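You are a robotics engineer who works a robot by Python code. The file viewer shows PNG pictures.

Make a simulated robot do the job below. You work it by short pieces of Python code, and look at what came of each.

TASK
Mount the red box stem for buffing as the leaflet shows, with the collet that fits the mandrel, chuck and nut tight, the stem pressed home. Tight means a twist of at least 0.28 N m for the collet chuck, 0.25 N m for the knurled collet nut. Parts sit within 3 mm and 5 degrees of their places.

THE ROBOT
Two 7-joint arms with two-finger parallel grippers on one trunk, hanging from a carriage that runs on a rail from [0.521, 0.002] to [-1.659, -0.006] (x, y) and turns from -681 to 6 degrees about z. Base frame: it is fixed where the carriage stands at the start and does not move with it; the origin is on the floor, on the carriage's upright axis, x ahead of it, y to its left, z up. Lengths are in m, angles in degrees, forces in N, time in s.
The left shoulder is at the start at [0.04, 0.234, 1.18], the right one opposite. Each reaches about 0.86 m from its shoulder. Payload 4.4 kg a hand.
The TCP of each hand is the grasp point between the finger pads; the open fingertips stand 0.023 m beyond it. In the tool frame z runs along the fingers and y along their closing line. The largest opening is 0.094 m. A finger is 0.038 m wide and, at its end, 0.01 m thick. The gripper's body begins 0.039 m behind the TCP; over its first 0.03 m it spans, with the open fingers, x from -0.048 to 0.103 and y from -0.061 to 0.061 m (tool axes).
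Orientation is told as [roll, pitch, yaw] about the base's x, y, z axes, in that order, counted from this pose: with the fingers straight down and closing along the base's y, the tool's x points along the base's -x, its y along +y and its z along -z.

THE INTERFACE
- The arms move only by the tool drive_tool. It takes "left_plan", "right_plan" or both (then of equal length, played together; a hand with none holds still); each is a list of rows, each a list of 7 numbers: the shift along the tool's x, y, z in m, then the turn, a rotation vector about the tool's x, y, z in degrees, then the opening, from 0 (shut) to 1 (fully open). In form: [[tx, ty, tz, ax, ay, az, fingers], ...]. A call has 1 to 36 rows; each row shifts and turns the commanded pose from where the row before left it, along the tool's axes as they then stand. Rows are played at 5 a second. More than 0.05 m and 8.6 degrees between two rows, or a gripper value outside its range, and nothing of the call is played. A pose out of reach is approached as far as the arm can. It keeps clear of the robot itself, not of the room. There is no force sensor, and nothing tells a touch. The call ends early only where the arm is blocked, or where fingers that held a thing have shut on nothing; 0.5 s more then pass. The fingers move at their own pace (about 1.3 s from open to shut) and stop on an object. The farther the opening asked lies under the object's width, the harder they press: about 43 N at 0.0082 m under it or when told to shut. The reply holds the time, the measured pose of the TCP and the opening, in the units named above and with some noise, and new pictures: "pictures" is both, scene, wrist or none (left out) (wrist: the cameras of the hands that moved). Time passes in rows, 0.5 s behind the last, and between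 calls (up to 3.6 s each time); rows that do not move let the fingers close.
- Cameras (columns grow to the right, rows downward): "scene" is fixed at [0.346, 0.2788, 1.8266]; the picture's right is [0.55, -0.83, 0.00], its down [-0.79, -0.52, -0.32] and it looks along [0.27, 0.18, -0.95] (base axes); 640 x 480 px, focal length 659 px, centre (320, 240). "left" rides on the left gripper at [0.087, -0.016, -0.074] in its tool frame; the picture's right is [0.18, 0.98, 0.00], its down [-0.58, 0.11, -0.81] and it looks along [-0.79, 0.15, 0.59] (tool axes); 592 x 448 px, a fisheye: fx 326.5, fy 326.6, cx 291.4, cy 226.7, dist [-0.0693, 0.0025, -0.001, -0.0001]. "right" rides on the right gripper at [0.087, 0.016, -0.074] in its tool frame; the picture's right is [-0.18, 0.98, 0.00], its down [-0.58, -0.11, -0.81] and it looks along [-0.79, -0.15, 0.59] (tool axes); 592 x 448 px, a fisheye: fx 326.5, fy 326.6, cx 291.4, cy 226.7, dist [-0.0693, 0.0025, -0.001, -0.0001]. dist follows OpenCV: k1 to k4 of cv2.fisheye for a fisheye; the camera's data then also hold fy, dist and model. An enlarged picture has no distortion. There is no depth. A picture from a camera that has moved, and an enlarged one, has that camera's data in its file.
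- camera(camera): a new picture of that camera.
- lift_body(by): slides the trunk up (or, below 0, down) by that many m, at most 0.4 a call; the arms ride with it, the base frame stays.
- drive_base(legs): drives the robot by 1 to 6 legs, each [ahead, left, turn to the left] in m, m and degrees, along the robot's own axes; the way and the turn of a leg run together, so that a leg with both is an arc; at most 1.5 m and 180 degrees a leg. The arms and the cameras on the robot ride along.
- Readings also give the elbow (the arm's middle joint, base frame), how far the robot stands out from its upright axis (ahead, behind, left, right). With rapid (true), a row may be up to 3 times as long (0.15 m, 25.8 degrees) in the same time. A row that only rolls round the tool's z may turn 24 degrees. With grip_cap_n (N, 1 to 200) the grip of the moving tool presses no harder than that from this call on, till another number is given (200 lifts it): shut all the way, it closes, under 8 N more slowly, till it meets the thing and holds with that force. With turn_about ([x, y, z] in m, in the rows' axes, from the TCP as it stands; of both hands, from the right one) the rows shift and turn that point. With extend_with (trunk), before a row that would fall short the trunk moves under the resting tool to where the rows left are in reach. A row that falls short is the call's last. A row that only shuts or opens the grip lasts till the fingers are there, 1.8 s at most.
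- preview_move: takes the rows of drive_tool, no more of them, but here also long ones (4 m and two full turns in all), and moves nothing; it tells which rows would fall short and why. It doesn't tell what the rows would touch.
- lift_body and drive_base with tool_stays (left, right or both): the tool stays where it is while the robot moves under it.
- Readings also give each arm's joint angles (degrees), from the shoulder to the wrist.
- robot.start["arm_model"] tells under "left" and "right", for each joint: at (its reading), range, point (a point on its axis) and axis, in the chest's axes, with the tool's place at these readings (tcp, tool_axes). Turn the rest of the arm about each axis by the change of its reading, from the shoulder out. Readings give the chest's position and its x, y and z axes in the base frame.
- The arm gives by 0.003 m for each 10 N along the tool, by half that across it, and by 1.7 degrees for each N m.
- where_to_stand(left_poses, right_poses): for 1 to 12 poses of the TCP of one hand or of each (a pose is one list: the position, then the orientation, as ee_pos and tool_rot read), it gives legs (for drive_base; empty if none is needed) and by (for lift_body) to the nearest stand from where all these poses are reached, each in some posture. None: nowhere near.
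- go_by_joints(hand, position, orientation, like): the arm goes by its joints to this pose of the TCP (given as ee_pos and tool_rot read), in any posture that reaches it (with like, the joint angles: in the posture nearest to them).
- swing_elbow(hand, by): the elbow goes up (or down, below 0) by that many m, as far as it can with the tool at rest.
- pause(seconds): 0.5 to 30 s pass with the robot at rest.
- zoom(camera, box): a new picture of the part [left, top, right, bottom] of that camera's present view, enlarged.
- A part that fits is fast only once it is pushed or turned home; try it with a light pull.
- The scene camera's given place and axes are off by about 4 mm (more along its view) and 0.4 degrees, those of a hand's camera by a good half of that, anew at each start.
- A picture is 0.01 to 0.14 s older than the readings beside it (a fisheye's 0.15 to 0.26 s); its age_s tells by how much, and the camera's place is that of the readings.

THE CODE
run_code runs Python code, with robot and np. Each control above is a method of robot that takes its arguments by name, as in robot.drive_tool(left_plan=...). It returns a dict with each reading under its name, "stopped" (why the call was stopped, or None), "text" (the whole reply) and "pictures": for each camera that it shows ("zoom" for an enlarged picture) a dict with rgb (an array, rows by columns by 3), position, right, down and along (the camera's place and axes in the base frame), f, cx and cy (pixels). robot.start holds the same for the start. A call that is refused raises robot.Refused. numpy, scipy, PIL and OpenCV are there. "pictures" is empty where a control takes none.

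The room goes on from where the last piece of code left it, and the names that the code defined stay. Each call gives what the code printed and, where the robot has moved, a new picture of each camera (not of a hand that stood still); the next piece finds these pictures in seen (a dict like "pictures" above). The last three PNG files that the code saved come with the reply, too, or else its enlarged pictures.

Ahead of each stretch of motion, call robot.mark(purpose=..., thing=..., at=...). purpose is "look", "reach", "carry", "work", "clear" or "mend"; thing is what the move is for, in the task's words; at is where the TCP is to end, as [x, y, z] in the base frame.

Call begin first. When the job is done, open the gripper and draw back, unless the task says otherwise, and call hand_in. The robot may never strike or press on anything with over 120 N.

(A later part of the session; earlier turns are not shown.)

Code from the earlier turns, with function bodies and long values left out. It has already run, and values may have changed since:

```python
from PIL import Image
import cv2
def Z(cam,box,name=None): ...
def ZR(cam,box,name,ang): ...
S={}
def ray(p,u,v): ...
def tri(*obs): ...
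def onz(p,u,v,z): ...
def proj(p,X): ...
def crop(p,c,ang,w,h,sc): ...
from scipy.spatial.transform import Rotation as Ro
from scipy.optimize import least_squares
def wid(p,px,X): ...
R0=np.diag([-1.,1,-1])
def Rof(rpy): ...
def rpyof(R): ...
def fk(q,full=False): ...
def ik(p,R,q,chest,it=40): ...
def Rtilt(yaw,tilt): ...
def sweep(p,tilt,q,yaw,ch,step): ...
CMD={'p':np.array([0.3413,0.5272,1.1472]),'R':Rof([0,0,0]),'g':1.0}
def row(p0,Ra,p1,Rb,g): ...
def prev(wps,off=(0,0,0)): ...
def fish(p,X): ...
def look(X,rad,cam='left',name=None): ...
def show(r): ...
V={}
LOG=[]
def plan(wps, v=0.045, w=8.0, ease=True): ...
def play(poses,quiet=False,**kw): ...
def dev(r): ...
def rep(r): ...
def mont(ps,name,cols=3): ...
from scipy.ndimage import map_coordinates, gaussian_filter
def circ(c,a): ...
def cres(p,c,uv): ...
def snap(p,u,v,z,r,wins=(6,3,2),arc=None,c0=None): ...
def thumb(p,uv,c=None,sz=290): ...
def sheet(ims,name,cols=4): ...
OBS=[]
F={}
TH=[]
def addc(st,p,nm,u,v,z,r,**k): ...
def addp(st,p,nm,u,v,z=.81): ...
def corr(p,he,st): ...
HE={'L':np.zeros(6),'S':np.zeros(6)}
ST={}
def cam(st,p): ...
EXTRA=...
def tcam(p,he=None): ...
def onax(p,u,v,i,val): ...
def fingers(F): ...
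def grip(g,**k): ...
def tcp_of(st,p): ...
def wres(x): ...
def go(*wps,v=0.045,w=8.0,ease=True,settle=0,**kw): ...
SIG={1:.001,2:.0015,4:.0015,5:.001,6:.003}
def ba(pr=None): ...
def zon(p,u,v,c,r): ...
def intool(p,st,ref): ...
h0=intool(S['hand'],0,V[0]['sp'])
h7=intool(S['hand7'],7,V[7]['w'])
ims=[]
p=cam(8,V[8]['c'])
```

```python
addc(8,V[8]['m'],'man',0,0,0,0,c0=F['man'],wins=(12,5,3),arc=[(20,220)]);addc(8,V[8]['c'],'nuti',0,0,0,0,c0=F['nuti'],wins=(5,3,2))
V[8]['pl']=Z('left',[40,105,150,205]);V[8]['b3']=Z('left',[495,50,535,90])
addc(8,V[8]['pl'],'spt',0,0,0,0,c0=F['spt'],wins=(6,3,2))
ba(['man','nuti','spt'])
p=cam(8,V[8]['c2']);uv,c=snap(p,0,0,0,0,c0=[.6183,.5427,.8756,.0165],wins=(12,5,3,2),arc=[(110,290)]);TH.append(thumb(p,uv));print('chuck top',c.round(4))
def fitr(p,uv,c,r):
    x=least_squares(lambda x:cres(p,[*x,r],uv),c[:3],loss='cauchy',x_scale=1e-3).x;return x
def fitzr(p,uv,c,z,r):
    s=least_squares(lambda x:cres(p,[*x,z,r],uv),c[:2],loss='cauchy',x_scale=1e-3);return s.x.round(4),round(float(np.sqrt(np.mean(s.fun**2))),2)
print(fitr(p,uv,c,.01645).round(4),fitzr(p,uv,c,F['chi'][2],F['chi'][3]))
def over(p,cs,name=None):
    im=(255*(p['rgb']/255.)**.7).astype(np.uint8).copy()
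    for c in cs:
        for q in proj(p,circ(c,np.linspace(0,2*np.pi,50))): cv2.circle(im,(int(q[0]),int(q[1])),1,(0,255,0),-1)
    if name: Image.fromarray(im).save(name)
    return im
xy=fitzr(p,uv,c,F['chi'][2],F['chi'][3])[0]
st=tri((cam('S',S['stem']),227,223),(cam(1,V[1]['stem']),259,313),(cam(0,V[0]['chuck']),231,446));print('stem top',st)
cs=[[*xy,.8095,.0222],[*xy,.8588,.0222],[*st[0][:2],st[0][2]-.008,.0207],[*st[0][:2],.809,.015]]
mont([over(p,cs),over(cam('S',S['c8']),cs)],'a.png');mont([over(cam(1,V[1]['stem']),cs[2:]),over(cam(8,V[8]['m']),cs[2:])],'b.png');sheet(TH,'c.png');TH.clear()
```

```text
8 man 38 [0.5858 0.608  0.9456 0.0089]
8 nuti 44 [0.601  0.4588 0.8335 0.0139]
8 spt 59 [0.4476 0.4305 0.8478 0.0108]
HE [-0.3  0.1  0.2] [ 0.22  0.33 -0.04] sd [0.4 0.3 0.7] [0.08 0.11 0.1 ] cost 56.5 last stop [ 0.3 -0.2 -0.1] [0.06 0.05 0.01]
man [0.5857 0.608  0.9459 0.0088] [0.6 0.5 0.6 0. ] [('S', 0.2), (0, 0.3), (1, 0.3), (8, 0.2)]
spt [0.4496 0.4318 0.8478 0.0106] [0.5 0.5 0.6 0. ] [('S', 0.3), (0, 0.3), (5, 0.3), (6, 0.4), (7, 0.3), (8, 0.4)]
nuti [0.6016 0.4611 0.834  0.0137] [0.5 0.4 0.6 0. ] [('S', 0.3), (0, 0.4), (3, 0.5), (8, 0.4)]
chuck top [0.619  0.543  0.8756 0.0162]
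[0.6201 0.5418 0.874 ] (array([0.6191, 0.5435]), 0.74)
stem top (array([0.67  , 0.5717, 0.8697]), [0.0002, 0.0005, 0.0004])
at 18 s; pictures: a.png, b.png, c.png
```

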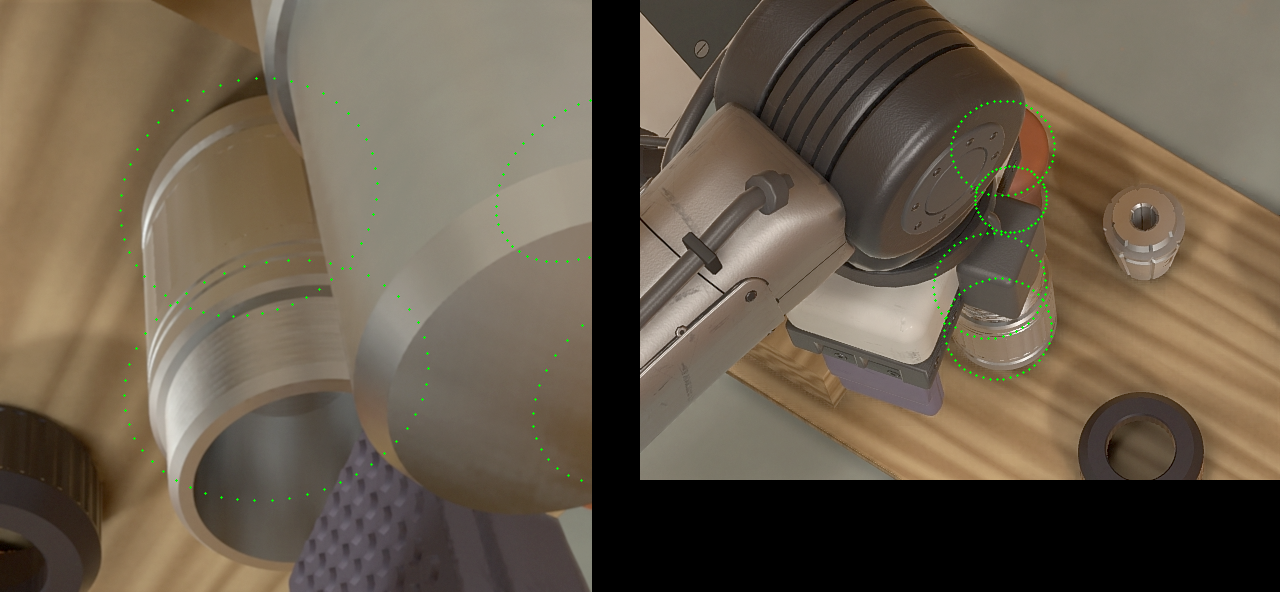

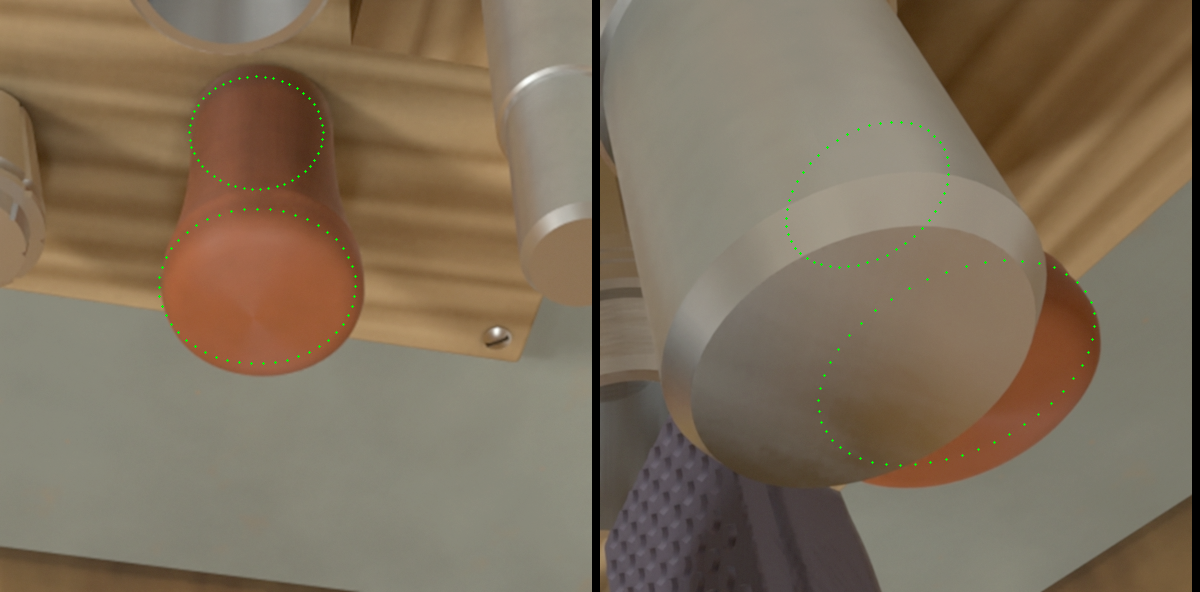

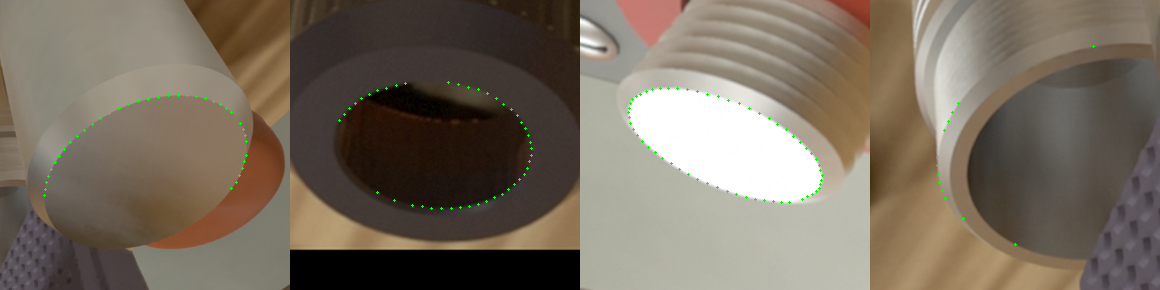

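```python
p=cam(8,V[8]['c2']);man=np.array([(193,485),(205,450),(240,412),(290,395),(340,391),(210,528),(250,556),(290,563)],float)
xy=fitzr(p,man,[.62,.543],.8756,.01645)[0]
uv,c=snap(p,0,0,0,0,c0=[*xy,.8756,.01645],wins=(4,2),arc=[(85,265)]);print(c.round(4),fitr(p,uv,c,.01645).round(4));xy=fitzr(p,uv,c,F['chi'][2],F['chi'][3])[0];print(xy)
CH=xy
cS=cam('S',S['mand']);blk=[onz(cS,*q,.8485)[:2] for q in((270,365),(398,184),(247,92),(107,262))];print(np.round(blk,4))
c10=onz(cam('S',S['col']),93,84,.8496)[:2];print('c10',c10)
stm=onz(cam('S',S['stem']),217.5,240,.8635)[:2];print('stem',stm,onz(cam(1,V[1]['stem']),263,294,.8635))
cs=[[*xy,.8095,.0222],[*xy,.8588,.0222],[*stm,.8635,.0213]]
mont([over(p,cs),over(cam('S',S['c8']),cs)],'a.png')
def dbox(q,x0,x1,y0,y1):
    q=np.atleast_2d(q);return np.hypot(np.maximum(0,np.maximum(x0-q[:,0],q[:,0]-x1)),np.maximum(0,np.maximum(y0-q[:,1],q[:,1]-y1))).min()
B=np.vstack([np.linspace(blk[i],blk[(i+1)%4],40) for i in range(4)])
for ps in range(-200,30,8):
    M=Rtilt(ps,0)[:2,:2];T=lambda q:(np.array(q)-xy)@M;fo=.026+.0115
    fing=lambda q,e=0:dbox(T(q),-.019,.019,-fo-e,fo+e)
    m=F['man'][:2]
    print(ps,'stem %.1f block %.1f c10 %.1f man-body %.1f box %.1f cam %.1f'%tuple(1e3*np.array([fing(stm,.003)-.0213,fing(B),fing(c10)-.0165,dbox(T(m),-.027,.027,-.051,.051)-.0115,dbox(T(m),-.065,0,-.017,.017)-.01,dbox(T(m),.075,.12,-.035,0)-.01])))
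```

```text
[0.6233 0.5431 0.8756 0.0164] [0.6235 0.5428 0.8753]
[0.6231 0.5434]
[[0.554  0.579 ]
 [0.6182 0.5801]
 [0.6179 0.6327]
 [0.5539 0.6355]]
c10 [0.67997826 0.51087176]
stem [0.66711769 0.57308922] [0.66948798 0.57280321 0.8635    ]
-200 stem -8.8 block 0.0 c10 29.1 man-body 18.8 box 20.9 cam 122.9
-192 stem -3.4 block 0.0 c10 26.9 man-body 12.0 box 28.4 cam 116.7
-184 stem 1.5 block 0.0 c10 23.5 man-body 6.9 box 34.8 cam 109.9
-176 stem 5.7 block 0.0 c10 19.0 man-body 5.6 box 40.1 cam 102.5
-168 stem 8.9 block 0.0 c10 14.0 man-body 8.5 box 44.0 cam 94.6
-160 stem 11.2 block 0.0 c10 10.0 man-body 11.0 box 46.5 cam 86.1
-152 stem 12.5 block 0.0 c10 7.5 man-body 12.1 box 47.6 cam 77.3
-144 stem 12.8 block 0.0 c10 7.1 man-body 11.8 box 47.8 cam 67.9
-136 stem 12.0 block 0.0 c10 8.9 man-body 10.0 box 48.3 cam 58.3
-128 stem 10.2 block 0.0 c10 10.8 man-body 6.8 box 49.2 cam 48.3
-120 stem 7.4 block 1.2 c10 11.5 man-body 5.6 box 50.5 cam 38.1
-112 stem 3.7 block 4.7 c10 10.9 man-body 9.0 box 52.1 cam 27.7
-104 stem -0.8 block 8.8 c10 9.1 man-body 15.1 box 54.0 cam 17.3
-96 stem -6.2 block 13.4 c10 7.2 man-body 21.8 box 56.1 cam 7.2
-88 stem -11.1 block 17.9 c10 7.4 man-body 27.4 box 58.3 cam -0.9
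-80 stem -12.9 block 18.0 c10 9.8 man-body 31.6 box 60.7 cam -5.1
-72 stem -10.8 block 17.4 c10 13.7 man-body 34.5 box 63.0 cam -8.0
-64 stem -9.2 block 16.1 c10 18.7 man-body 36.0 box 64.5 cam -9.5
-56 stem -8.7 block 14.2 c10 23.3 man-body 36.0 box 64.5 cam -4.9
-48 stem -9.2 block 11.6 c10 26.7 man-body 34.6 box 63.1 cam 5.5
-40 stem -10.8 block 8.4 c10 29.0 man-body 31.7 box 60.7 cam 15.9
-32 stem -12.9 block 4.6 c10 30.0 man-body 27.5 box 58.4 cam 26.1
-24 stem -11.1 block 0.4 c10 29.7 man-body 22.0 box 56.1 cam 36.1
-16 stem -6.2 block 0.0 c10 28.1 man-body 15.3 box 54.1 cam 45.9
-8 stem -0.8 block 0.0 c10 25.4 man-body 9.1 box 52.2 cam 55.5
0 stem 3.7 block 0.0 c10 21.4 man-body 5.6 box 50.6 cam 64.7
8 stem 7.4 block 0.0 c10 16.4 man-body 6.7 box 49.3 cam 73.6
16 stem 10.2 block 0.0 c10 11.8 man-body 9.9 box 48.3 cam 82.0
24 stem 12.0 block 0.0 c10 8.5 man-body 11.7 box 47.8 cam 90.0
at 18 s; pictures: a.png
```

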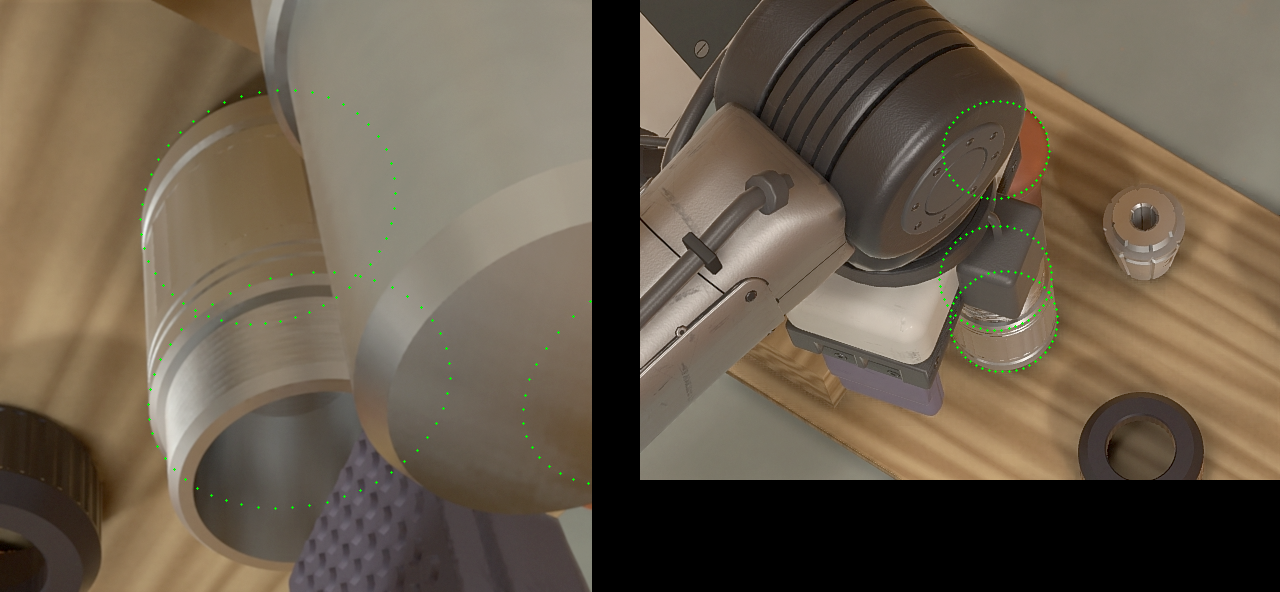

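```python
robot.mark(purpose='reach',thing='collet chuck',at=[0.6228,0.5445,0.91])
r=go(([.603,.547,.92],(-94,0),.57),([.6228,.5445,.912],(-116,0),.55),v=.02,settle=2)
V[9]={'c':look([.623,.543,.87],.04,name='a.png'),'all':Z('left',[100,0,490,260],'b.png')}
p=cam(9,V[9]['c']);uv,c=snap(p,0,0,0,0,c0=[*CH,.8756,.01645],wins=(8,4,2));print(c.round(4),fitr(p,uv,c,.01645).round(4),tcp_of(9,V[9]['c'])[0].round(4));sheet([thumb(p,uv)],'c.png')
```

```text
t 19.8 pos [0.6228, 0.5446, 0.9112] [-0.2, 0.0, -116.2] dev mm [ 0.   0.1 -0.8] deg [ 0.09  0.18 -0.2 ] w 0.0535 q [41.1, 64.1, -37.1, 82.9, 70.0, -94.3, -107.5] chest [0.1206, 0.0015, 1.1804]
[0.6228 0.5423 0.8756 0.0174] [0.6241 0.547  0.8817] [0.624  0.5445 0.9137]
at 20 s; pictures: scene, left, a.png, b.png, c.png
```

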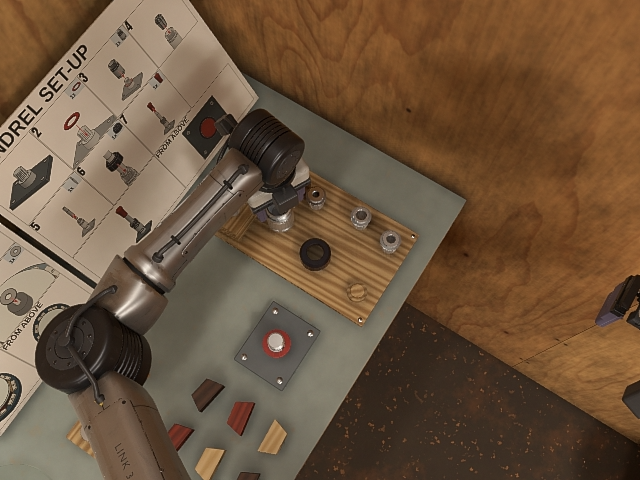

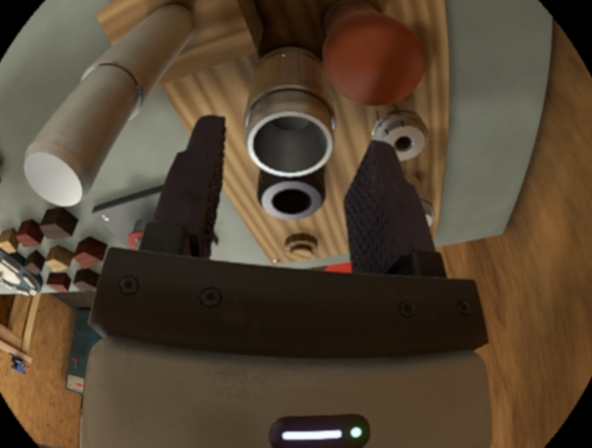

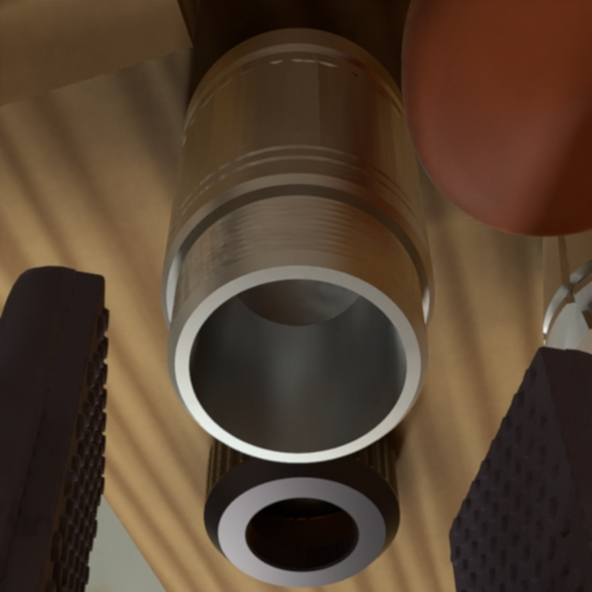

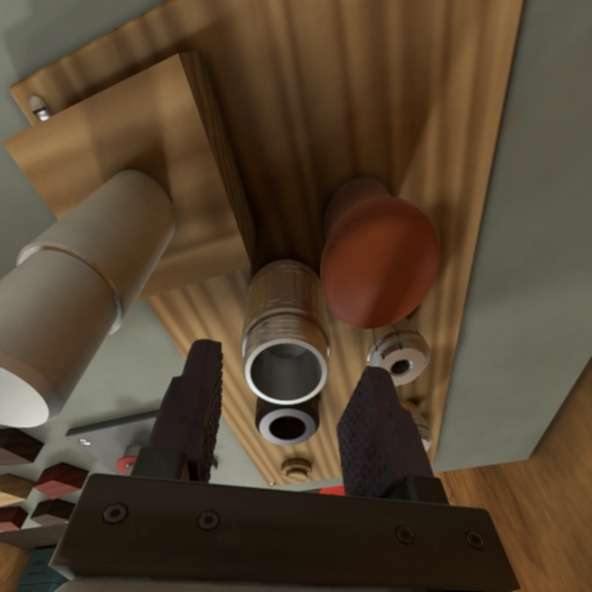

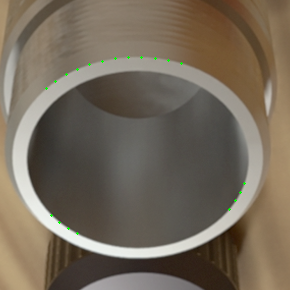

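```python
V[9]['m']=Z('left',[15,135,100,215])
addc(9,V[9]['c'],'chi2',298,366,.8756,.0167,wins=(4,2));addc(8,V[8]['c2'],'chi2',0,0,0,0,c0=[*(CH-[.0005,.0005]),.8756,.0165],wins=(5,3,2),arc=[(85,265)])
addc(9,V[9]['c'],'nuti',302,534,.834,.014,wins=(4,2))
addc(9,V[9]['m'],'man',0,0,0,0,c0=F['man'],wins=(40,15,5,2))
sheet(TH,'a.png');TH.clear()
for k in (3,7,8,9): SIG[k]=.0008
EXTRA.append(lambda F:(F['chi2'][2:]-F['chi'][2:])/[1e-4,5e-5])
ba(['chi2','man','nuti','spt','c16'])
t,R=tcp_of(9,V[9]['c']);print(t.round(4),rpyof(R).round(2),'chuck in tool',(R.T@(F['chi2'][:3]-t)).round(4))
```

```text
9 chi2 60 [0.6222 0.5405 0.8756 0.0167]
8 chi2 32 [0.6232 0.5423 0.8756 0.0166]
9 nuti 60 [0.5997 0.4566 0.834  0.0146]
9 man 58 [0.5837 0.6064 0.9459 0.0092]
HE [-0.5  0.1  0.1] [ 0.22  0.31 -0.01] sd [0.4 0.3 0.7] [0.09 0.12 0.11] cost 78.0 last stop [-0.1  0.6 -1.2] [ 0.15 -0.13 -0.06]
c16 [0.6892 0.4304 0.8502 0.0126] [0.6 0.6 0.7 0.1] [('S', 0.3), (1, 0.5), (2, 0.4)]
man [0.5858 0.6077 0.946  0.0088] [0.6 0.5 0.6 0. ] [('S', 0.3), (0, 0.3), (1, 0.3), (8, 0.2), (9, 0.3)]
spt [0.4495 0.4316 0.8481 0.0106] [0.5 0.5 0.6 0. ] [('S', 0.3), (0, 0.2), (5, 0.3), (6, 0.4), (7, 0.3), (8, 0.4)]
nuti [0.6014 0.4608 0.8345 0.0138] [0.5 0.5 0.7 0. ] [('S', 0.4), (0, 0.5), (3, 0.7), (8, 0.4), (9, 1.6)]
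chi2 [0.623  0.5432 0.8763 0.0163] [0.5 0.5 0.6 0.1] [(9, 0.3), (8, 0.2)]
[0.624  0.5451 0.9124] [  -0.09    0.25 -116.16] chuck in tool [-0.0023  0.0001  0.0362]
at 20 s; pictures: a.png
```

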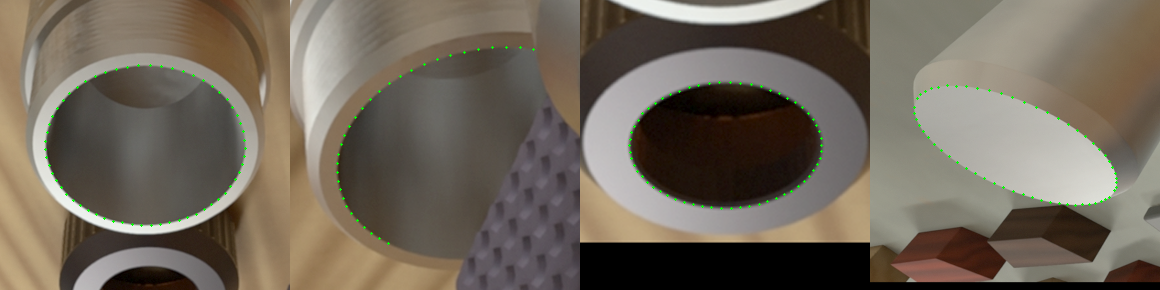

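```python
OBS[:]=[o for o in OBS if not(o[0]==9 and o[2]=='nuti')]
robot.mark(purpose='reach',thing='collet chuck',at=[0.6218,0.5427,0.869])
ps=plan([([.6218,.5427,.902],(-116,0),.55),([.6218,.5427,.869],(-116,0),.55)],v=.009)
r=play(ps+[ps[-1],(ps[-1][0],ps[-1][1],0.0)],grip_cap_n=25)
V[10]={'c':look([.623,.543,.87],.04,name='a.png')}
```

```text
t 22.6 pos [0.6225, 0.5436, 0.8693] [-0.1, 0.0, -116.2] dev mm [0.7 0.9 0.3] deg [ 0.04  0.09 -0.2 ] w 0.0437 q [38.0, 62.3, -38.1, 80.5, 68.2, -89.5, -108.3] chest [0.1206, 0.0015, 1.1804]
at 23 s; pictures: scene, left, a.png
```

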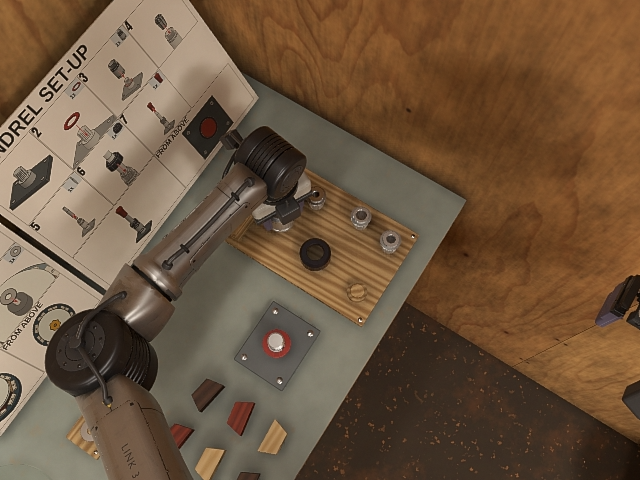

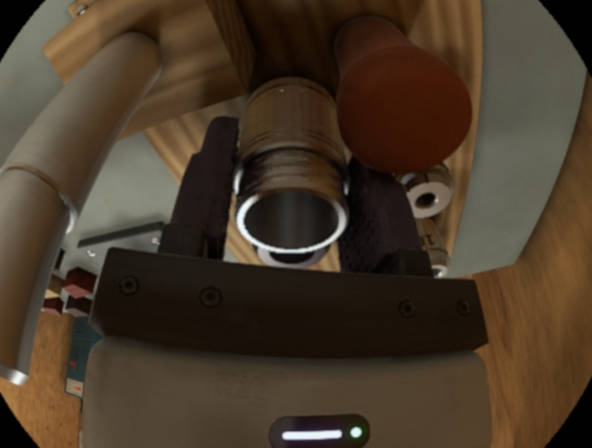

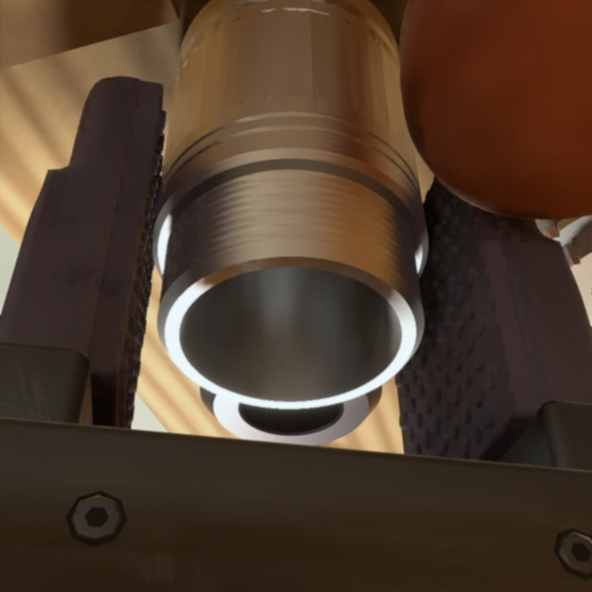

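```python
V[10]['foot']=Z('left',[230,65,355,190])
robot.mark(purpose='carry',thing='collet chuck',at=[0.4487,0.431,0.916])
r=go(([.6218,.5427,.895],(-116,0),0),([.618,.535,.935],(-116,0),0),([.57,.485,.95],(-40,0),0),([.50,.445,.95],(40,0),0),([.4487,.431,.935],(105,0),0),([.4487,.431,.916],(118,0),0),v=.03,w=8.1,settle=2)
V[11]={'c':Z('left',[205,70,385,260],'a.png'),'pl':look([.45,.4314,.82],.085,name='b.png')}
```

```text
t 29.7 pos [0.4491, 0.4323, 0.9162] [-0.2, 0.1, 117.7] dev mm [0.4 1.3 0.2] deg [ 0.01 -0.22 -0.3 ] w 0.0437 q [3.5, 89.9, -22.8, 128.5, 77.5, -74.9, 157.8] chest [0.1205, 0.0013, 1.1799]
at 30 s; pictures: scene, left, a.png, b.png
```

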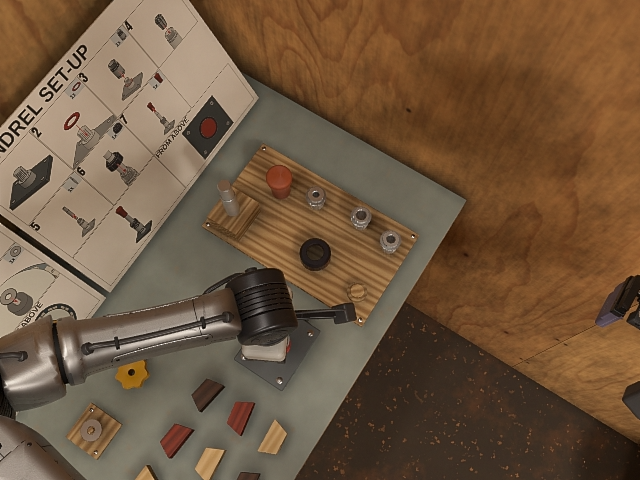

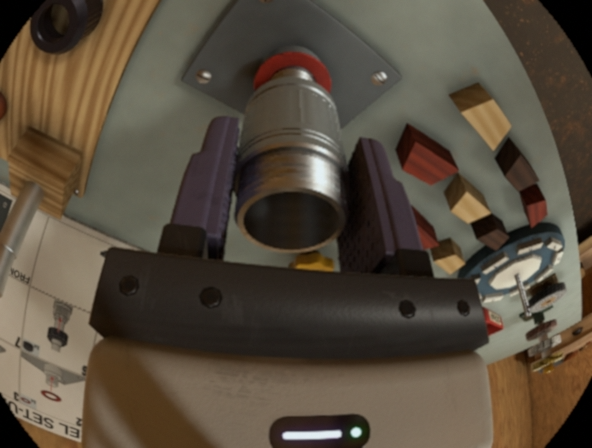

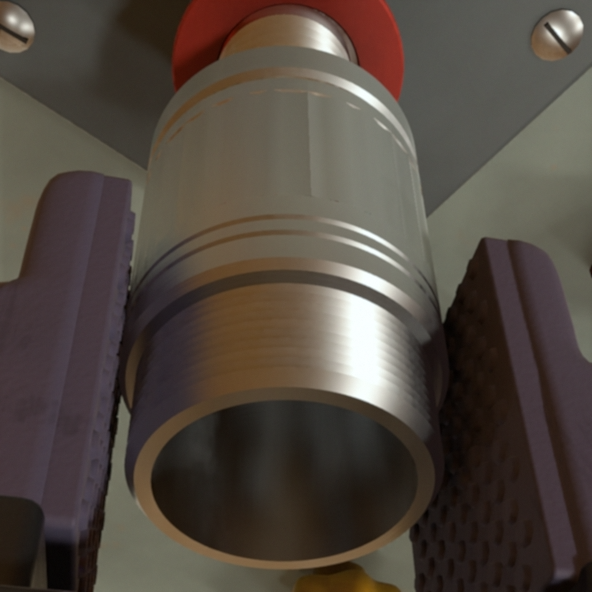

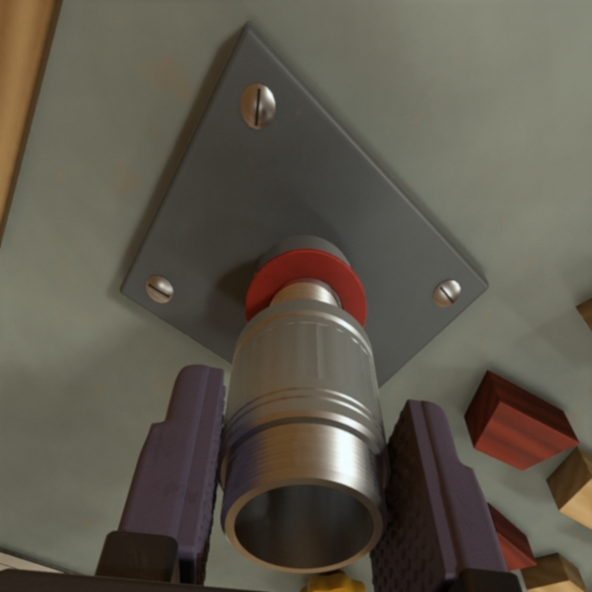

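```python
V[11]['foot']=Z('left',[230,65,355,190]);V[11]['b2']=Z('left',[58,172,98,212]);V[11]['sh']=Z('left',[245,35,340,110])
addp(11,V[11]['pl'],'p2',257,109);addp(11,V[11]['pl'],'p1',158.5,291);addp(11,V[11]['c'],'p3',558,38);SIG[11]=.0008
addc(11,V[11]['sh'],'w7',0,0,0,0,c0=[.4483,.4316,.8275,.0216],wins=(10,4,2),arc=[(220,380)]);addc(7,V[7]['w'],'w7',296,285,.8275,.0216,arc=[(60,180)],wins=(8,3,2))
ba(['spt','sh','w7','p1','p2','p3'])
def vcam(p):
    # tool-frame camera turned so that z is up: X = R0 @ tool
    q=tcam(p);q.update({k:R0@q[k] for k in('position','right','down','along')});return q
for k,u,v in((10,291,334),(11,285,480)):
    p=vcam(V[k]['c']);uv,c=snap(p,u,v,.007,.0164,wins=(8,4,2));TH.append(thumb(p,uv));print(k,'top in tool',(R0@fitr(p,uv,c,F['chi'][3])).round(4),c.round(4))
    p=vcam(V[k]['foot']);uv,c=snap(p,0,0,0,0,c0=[0,0,-.059,.0222],wins=(8,4,2),arc=[(125,240)]);TH.append(thumb(p,uv));print('  foot',fitzr(p,uv,c,-.059,.0222))
t,R=tcp_of(11,V[11]['c']);print(t.round(4),rpyof(R).round(2),'spindle in tool',(R.T@(F['spt'][:3]-t)).round(4))
sheet(TH,'a.png',3);TH.clear()
```

```text
11 w7 30 [0.4477 0.4308 0.8275 0.0216]
7 w7 24 [0.4485 0.4313 0.8275 0.0216]
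HE [-0.7  0.1 -0.1] [ 0.21  0.32 -0.02] sd [0.4 0.3 0.6] [0.09 0.12 0.1 ] cost 60.8 last stop [ 0.7  0.6 -0.3] [ 0.02 -0.05 -0.  ]
spt [0.4493 0.4314 0.8483 0.0106] [0.4 0.4 0.6 0. ] [('S', 0.2), (0, 0.3), (5, 0.3), (6, 0.4), (7, 0.3), (8, 0.4)]
p1 [0.4921 0.4647 0.8121] [0.4 0.4 0.6] [('S', 0.4), (0, 0.4), (2, 0.4), (4, 1.0), (5, 0.8), (6, 0.4), (7, 0.3), (11, 0.7)]
p2 [0.4926 0.3987 0.812 ] [0.4 0.4 0.6] [('S', 0.9), (0, 0.4), (4, 0.5), (7, 0.4), (11, 0.1)]
p3 [0.4062 0.3979 0.8121] [0.4 0.5 0.6] [('S', 0.3), (0, 0.7), (4, 0.1), (5, 0.5), (6, 0.4), (11, 0.2)]
sh [0.4491 0.4315 0.8258 0.0189] [0.4 0.4 0.7 0.1] [(4, 0.4), ('S', 0.8), (0, 0.5), (6, 0.3)]
w7 [0.4486 0.431  0.8269 0.0217] [0.4 0.4 0.6 0.1] [(11, 0.3), (7, 0.4)]
10 top in tool [-0.0005 -0.     -0.0073] [0.001  0.0001 0.007  0.0165]
  foot (array([0.0012, 0.0001]), 0.16)
11 top in tool [-0.0005 -0.     -0.0074] [0.001  0.0001 0.007  0.0165]
  foot (array([0.0012, 0.0001]), 3.87)
[0.449  0.4312 0.9175] [ -0.29   0.23 117.73] spindle in tool [-0.0003  0.0001  0.0692]
at 30 s; pictures: a.png
```

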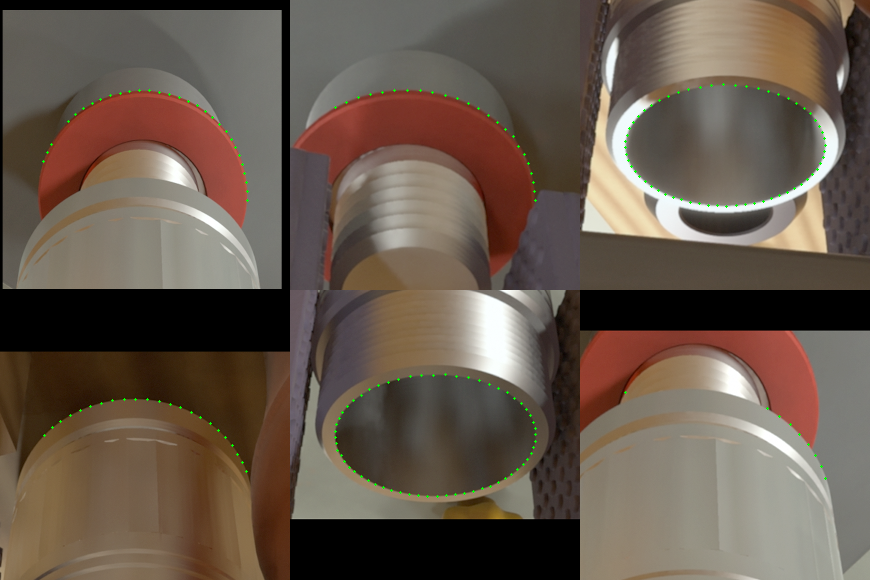

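```python
def fkr(r):
    A=np.array(r['chest axes']).T;p,R=fk(r['left_joint angles']);return A@p+np.array(r['chest position']),A@R
def rep(r):
    a,b=dev(r);p,R=fkr(r)
    print('t',r['time_s'],'cmd',CMD['p'].round(4),'rot',r['left_tool_rot'],'dev',a.round(1),b.round(2),'fk',((p-CMD['p'])*1e3).round(1),Ro.from_matrix(R@CMD['R'].T).as_rotvec(degrees=True).round(2),'w',r['left_grip_width'],'q',r['left_joint angles'])
rep(r)
robot.mark(purpose='carry',thing='collet chuck',at=[0.4489,0.4308,0.898])
r=go(([.4489,.4308,.911],(118,0),0),([.4489,.4308,.898],(118,0),0),v=.004,settle=1)
def chuck_in_hand():
    q=Z('left',[205,70,385,260]);p=vcam(q);uv,c=snap(p,285,480,.007,.0164,wins=(25,10,4,2));print('top in tool',(R0@fitr(p,uv,c,F['chi'][3])).round(4),len(uv));return q
V[12]={'c':chuck_in_hand(),'pl':look([.45,.4314,.82],.085)};mont([V[12]['c'],V[12]['pl']],'a.png')
```

```text
t 29.7 cmd [0.4487 0.431  0.916 ] rot [-0.2, 0.1, 117.7] dev [0.4 1.3 0.2] [ 0.01 -0.22 -0.3 ] fk [-0.   1.1  0.6] [-0.05 -0.19 -0.3 ] w 0.0437 q [3.5, 89.9, -22.8, 128.5, 77.5, -74.9, 157.8]
t 31.4 cmd [0.4489 0.4308 0.898 ] rot [-0.3, 0.1, 117.7] dev [ 0.2 -1.1  2.2] [ 0.05 -0.31 -0.3 ] fk [0.5 0.6 2.1] [-0.06 -0.29 -0.4 ] w 0.0436 q [2.8, 87.5, -23.6, 127.6, 74.8, -75.0, 157.7]
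top in tool [-0.0003 -0.0002 -0.0071] 60
at 31 s; pictures: scene, left, a.png
```

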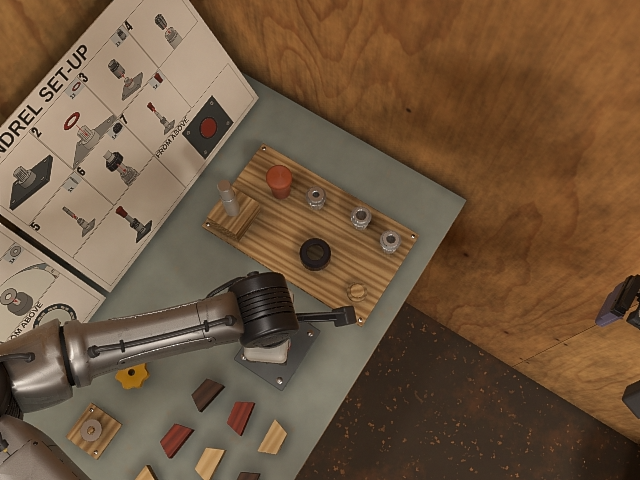

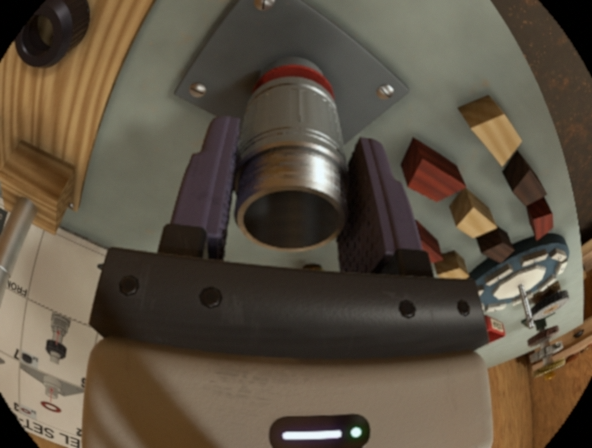

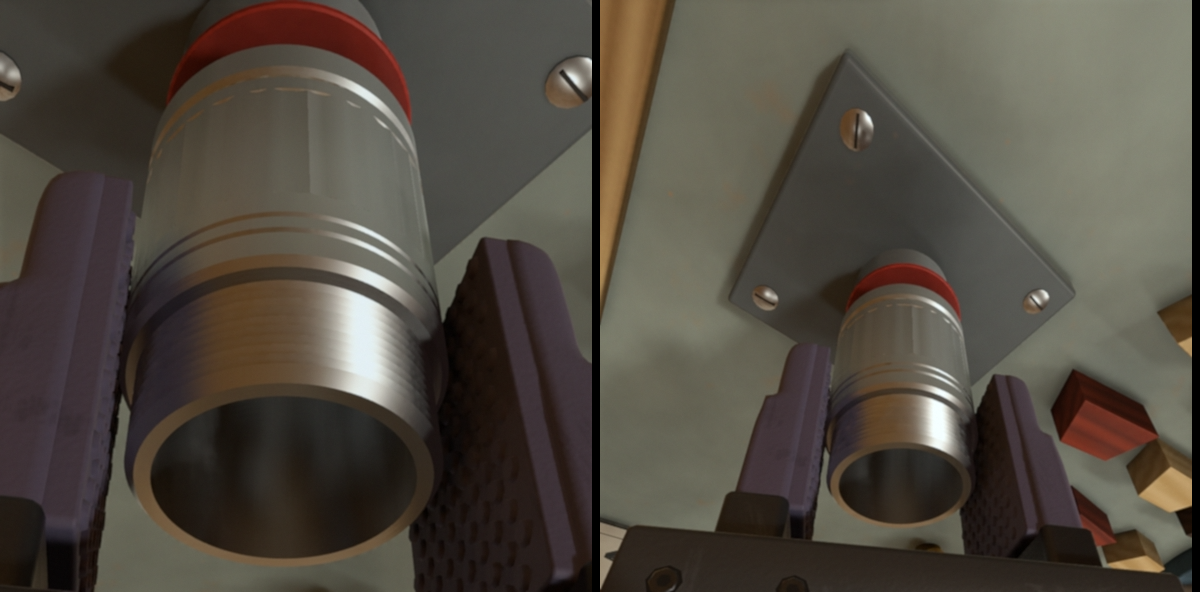

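```python
from scipy import ndimage as ni
def screws():
    out=[];base=robot.camera(camera='left')['pictures']['left']
    for nm in('p1','p2','p3','p4'):
        c=fish(base,F[nm])
        if not(6<c[0]<586 and 6<c[1]<250): continue
        q=look(F[nm],.012)
        if q is None: continue
        p=corr(q,HE['L'],np.zeros(6));g=np.arange(-.009,.009,.0001);X=np.stack(np.meshgrid(g,g,[0],indexing='ij'),-1)[:,:,0]+F[nm]
        uv=proj(p,X);im=map_coordinates(gaussian_filter(q['rgb'].astype(float).mean(2),1),[uv[...,1]-.5,uv[...,0]-.5],order=1,cval=90)
        bh=ni.grey_closing(im,size=(21,21));m=(im<.55*bh)&(im<np.median(im)*.85);lab,n=ni.label(m)
        if not n: continue
        k=np.argmax(np.bincount(lab.ravel())[1:])+1;P=X[lab==k];w,vv=np.linalg.eigh(np.cov(P[:,:2].T));L=np.sqrt(12*w)
        if .006<L[1]<.0095 and L[0]<.002:
            s=(P[:,:2]-P[:,:2].mean(0))@vv[:,1];C=P.mean(0);C[:2]+=vv[:,1]*(np.percentile(s,1)+np.percentile(s,99))/2
            out.append((nm,q,proj(p,C)))
    return base,out
def vpose(pr=True):
    base,o=screws();ST['v']=np.zeros(6)
    def res(x): return np.concatenate([x/np.r_[[.0009]*3,[np.radians(.12)]*3]]+[(onz(corr(q,HE['L'],x),*uv,F[nm][2])-F[nm])[:2]/1.2e-4 for nm,q,uv in o])
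    s=least_squares(res,np.zeros(6),x_scale=1e-3,loss='soft_l1');ST['v']=s.x;t,R=tcp_of('v',base)
    if pr: print('vision tcp',t.round(4),rpyof(R).round(2),'dev',((t-CMD['p'])*1e3).round(1),[x[0] for x in o],round(s.cost,1))
    return t,R
vpose()
robot.mark(purpose='work',thing='collet chuck',at=[0.4489,0.4308,0.895])
r=go(([.4489,.4308,.895],(118,0),0),v=.004,ease=False,settle=1)
vpose();q=chuck_in_hand()
```

```text
vision tcp [0.4491 0.4308 0.9004] [ -0.31   0.23 117.63] dev [ 0.2 -0.   2.4] ['p1', 'p3'] 0.6
t 31.9 cmd [0.4489 0.4308 0.895 ] rot [-0.3, 0.1, 117.7] dev [ 0.2 -1.1  5.2] [ 0.05 -0.31 -0.3 ] fk [0.3 0.8 4.9] [-0.01 -0.28 -0.42] w 0.0435 q [2.8, 87.4, -23.6, 127.6, 74.7, -75.1, 157.7]
vision tcp [0.4491 0.4308 0.9004] [ -0.3    0.24 117.61] dev [ 0.2 -0.   5.4] ['p1', 'p3'] 0.7
top in tool [-0.0003 -0.0002 -0.007 ] 60
at 32 s; pictures: scene, 160_zoom.png, 162_zoom.png, 163_zoom.png
```

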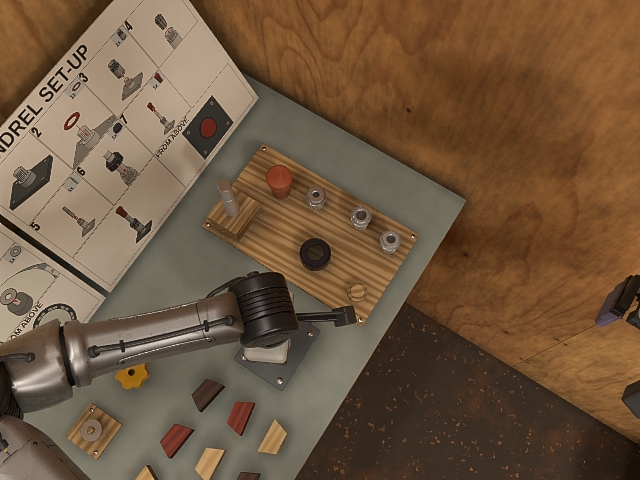

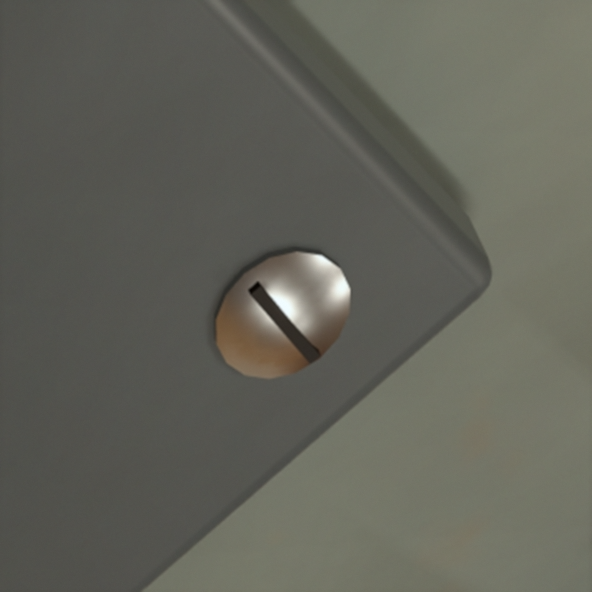

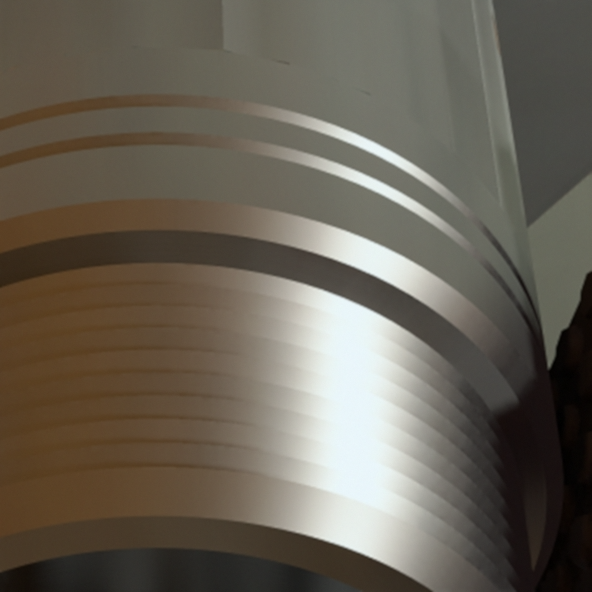

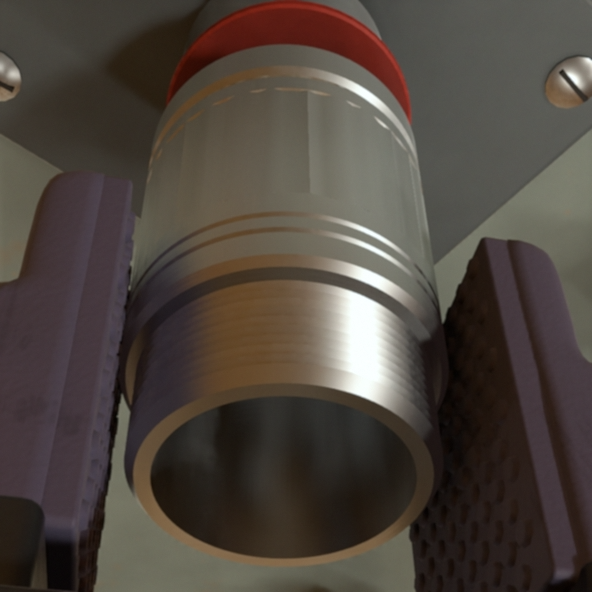

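```python
def rolls(y0,y1,g,p=None,step=23):
    n=int(np.ceil(abs(y1-y0)/step))+1;st=np.ones(n)
    if n>3: st[0]=st[-1]=.5
    return [(CMD['p'] if p is None else np.array(p),Rtilt(y0+(y1-y0)*s,0),g) for s in np.cumsum(st)/st.sum()]
robot.mark(purpose='work',thing='collet chuck',at=[0.4489,0.4308,0.895])
ps=rolls(118,-200,0);r=play(ps+[ps[-1]])
vpose();q=chuck_in_hand();mont([q],'a.png')
```

```text
t 35.3 cmd [0.4489 0.4308 0.895 ] rot [-0.1, 0.0, 160.1] dev [0.1 0.7 2. ] [ 0.09 -0.03  0.1 ] fk [1.  1.6 2.1] [ 0.13 -0.08  0.15] w 0.0435 q [8.7, 87.5, -30.0, 127.2, 74.6, -74.8, -159.8]
vision tcp [0.4499 0.4313 0.8987] [ -0.05  -0.01 163.49] dev [1.  0.5 3.7] ['p1', 'p2', 'p3'] 34.1
top in tool [-0.0004 -0.0001 -0.0071] 55
at 35 s; pictures: scene, left, a.png
```

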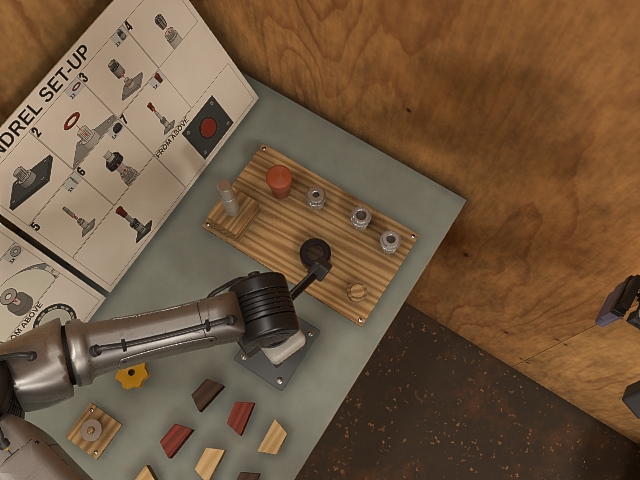

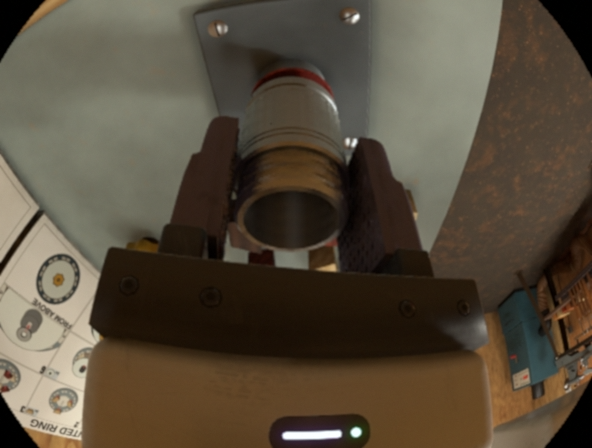

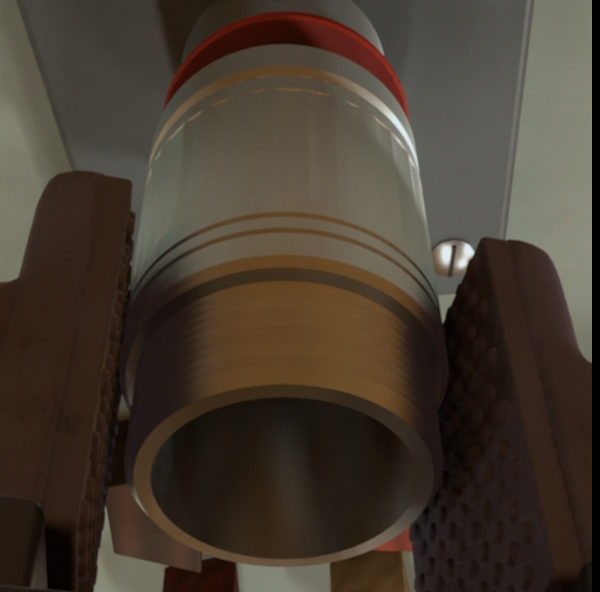

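```python
def stroke(y_end=-200,dz=-.0028,y_now=-200,y_start=118):
    p=CMD['p'].copy();p2=p+[0,0,dz]
    ps=[(p,CMD['R'],.56)]+rolls(y_now,y_start,.56,p)+[(p,Rtilt(y_start,0),0.),(p2,Rtilt(y_start-8,0),0.)]+rolls(y_start-8,y_end,0.,p2)
    return play(ps+[ps[-1]]*2)
robot.mark(purpose='work',thing='collet chuck',at=[0.4489,0.4308,0.8894])
for i in range(2):
    r=stroke();vpose()
    if r['stopped'] or abs(dev(r)[1][2])>.5: break
mont([Z('left',[205,40,385,260])],'a.png')
```

```text
t 43.6 cmd [0.4489 0.4308 0.8922] rot [0.0, 0.1, 159.8] dev [ 0.4  1.2 -0.2] [-0.03 -0.09 -0.2 ] fk [0.7 1.8 1. ] [ 0.04 -0.1  -0.18] w 0.044 q [10.0, 87.4, -32.0, 127.0, 74.2, -74.2, -160.1]
vision tcp [0.4493 0.4313 0.8936] [ -0.     0.19 159.75] dev [0.4 0.5 1.4] ['p1'] 0.3
t 52.0 cmd [0.4489 0.4308 0.8894] rot [0.1, 0.0, 160.1] dev [ 1.5  1.5 -0.3] [-0.09  0.03  0.1 ] fk [1.3 0.9 1. ] [-0.18 -0.12  0.15] w 0.044 q [9.6, 86.8, -32.0, 126.6, 73.7, -74.0, -159.9]
vision tcp [0.4498 0.4309 0.8904] [  0.09   0.16 160.13] dev [0.9 0.1 1. ] ['p1'] 0.2
at 52 s; pictures: scene, left, a.png
```

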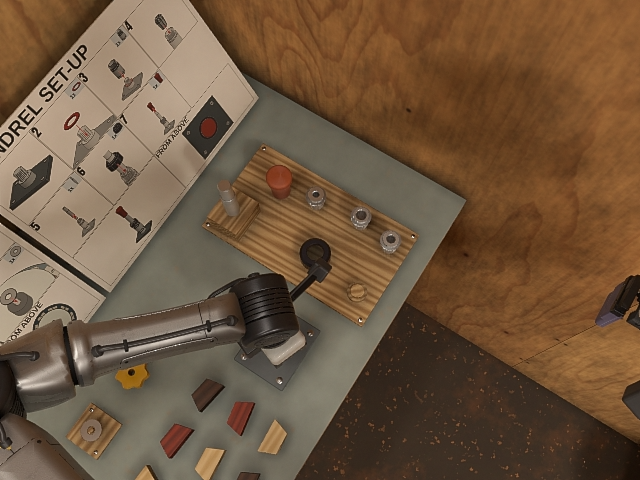

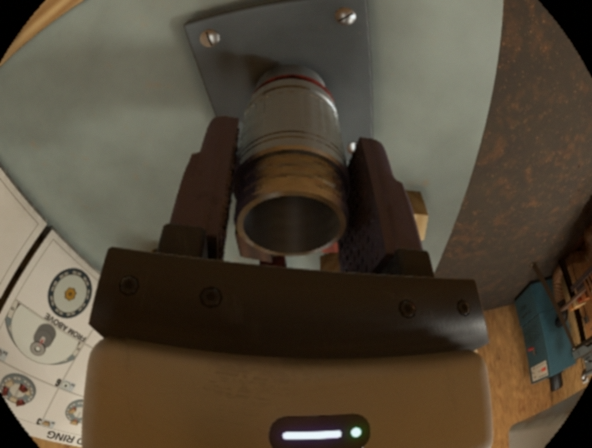

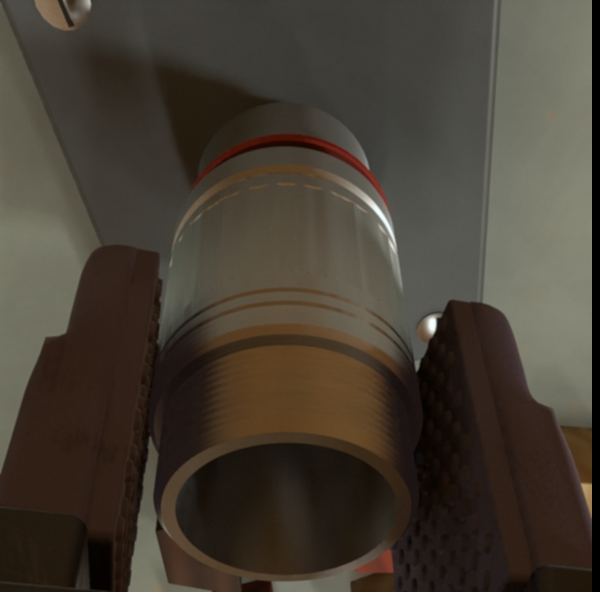

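```python
q=chuck_in_hand()
robot.mark(purpose='work',thing='collet chuck',at=[0.4489,0.4308,0.885])
r=stroke();vpose();q=chuck_in_hand()
if not(r['stopped'] or abs(dev(r)[1][2])>.5):
    r=stroke(y_end=10,dz=-.0018);vpose();q=chuck_in_hand()
mont([Z('left',[240,55,345,140])],'a.png')
```

```text
top in tool [ 0.0093 -0.002  -0.0163] 56
t 61.2 cmd [0.4489 0.4308 0.8866] rot [0.2, 0.1, 159.8] dev [ 1.4  1.  -0.7] [-0.22 -0.03 -0.2 ] fk [1.4 0.9 1.4] [-0.12 -0.08 -0.18] w 0.044 q [11.1, 86.6, -33.8, 126.4, 73.4, -73.9, -160.2]
vision tcp [0.4499 0.4312 0.8875] [  0.13   0.15 159.67] dev [1.  0.4 0.9] ['p1'] 0.1
top in tool [-0.0008 -0.     -0.0088] 58
t 68.4 cmd [0.4489 0.4308 0.8848] rot [0.1, 0.0, 9.9] dev [-0.4  0.7  1.2] [ 0.1   0.02 -0.1 ] fk [0.4 1.2 1.2] [ 0.08 -0.04 -0.24] w 0.0435 q [4.4, 86.0, -26.8, 126.6, 72.9, -74.7, 49.7]
vision tcp [0.4489 0.4311 0.8862] [-0.01 -0.03  9.66] dev [-0.   0.3  1.4] ['p3', 'p4'] 0.4
top in tool [ 0.0093 -0.002  -0.0162] 60
at 68 s; pictures: scene, left, a.png
```

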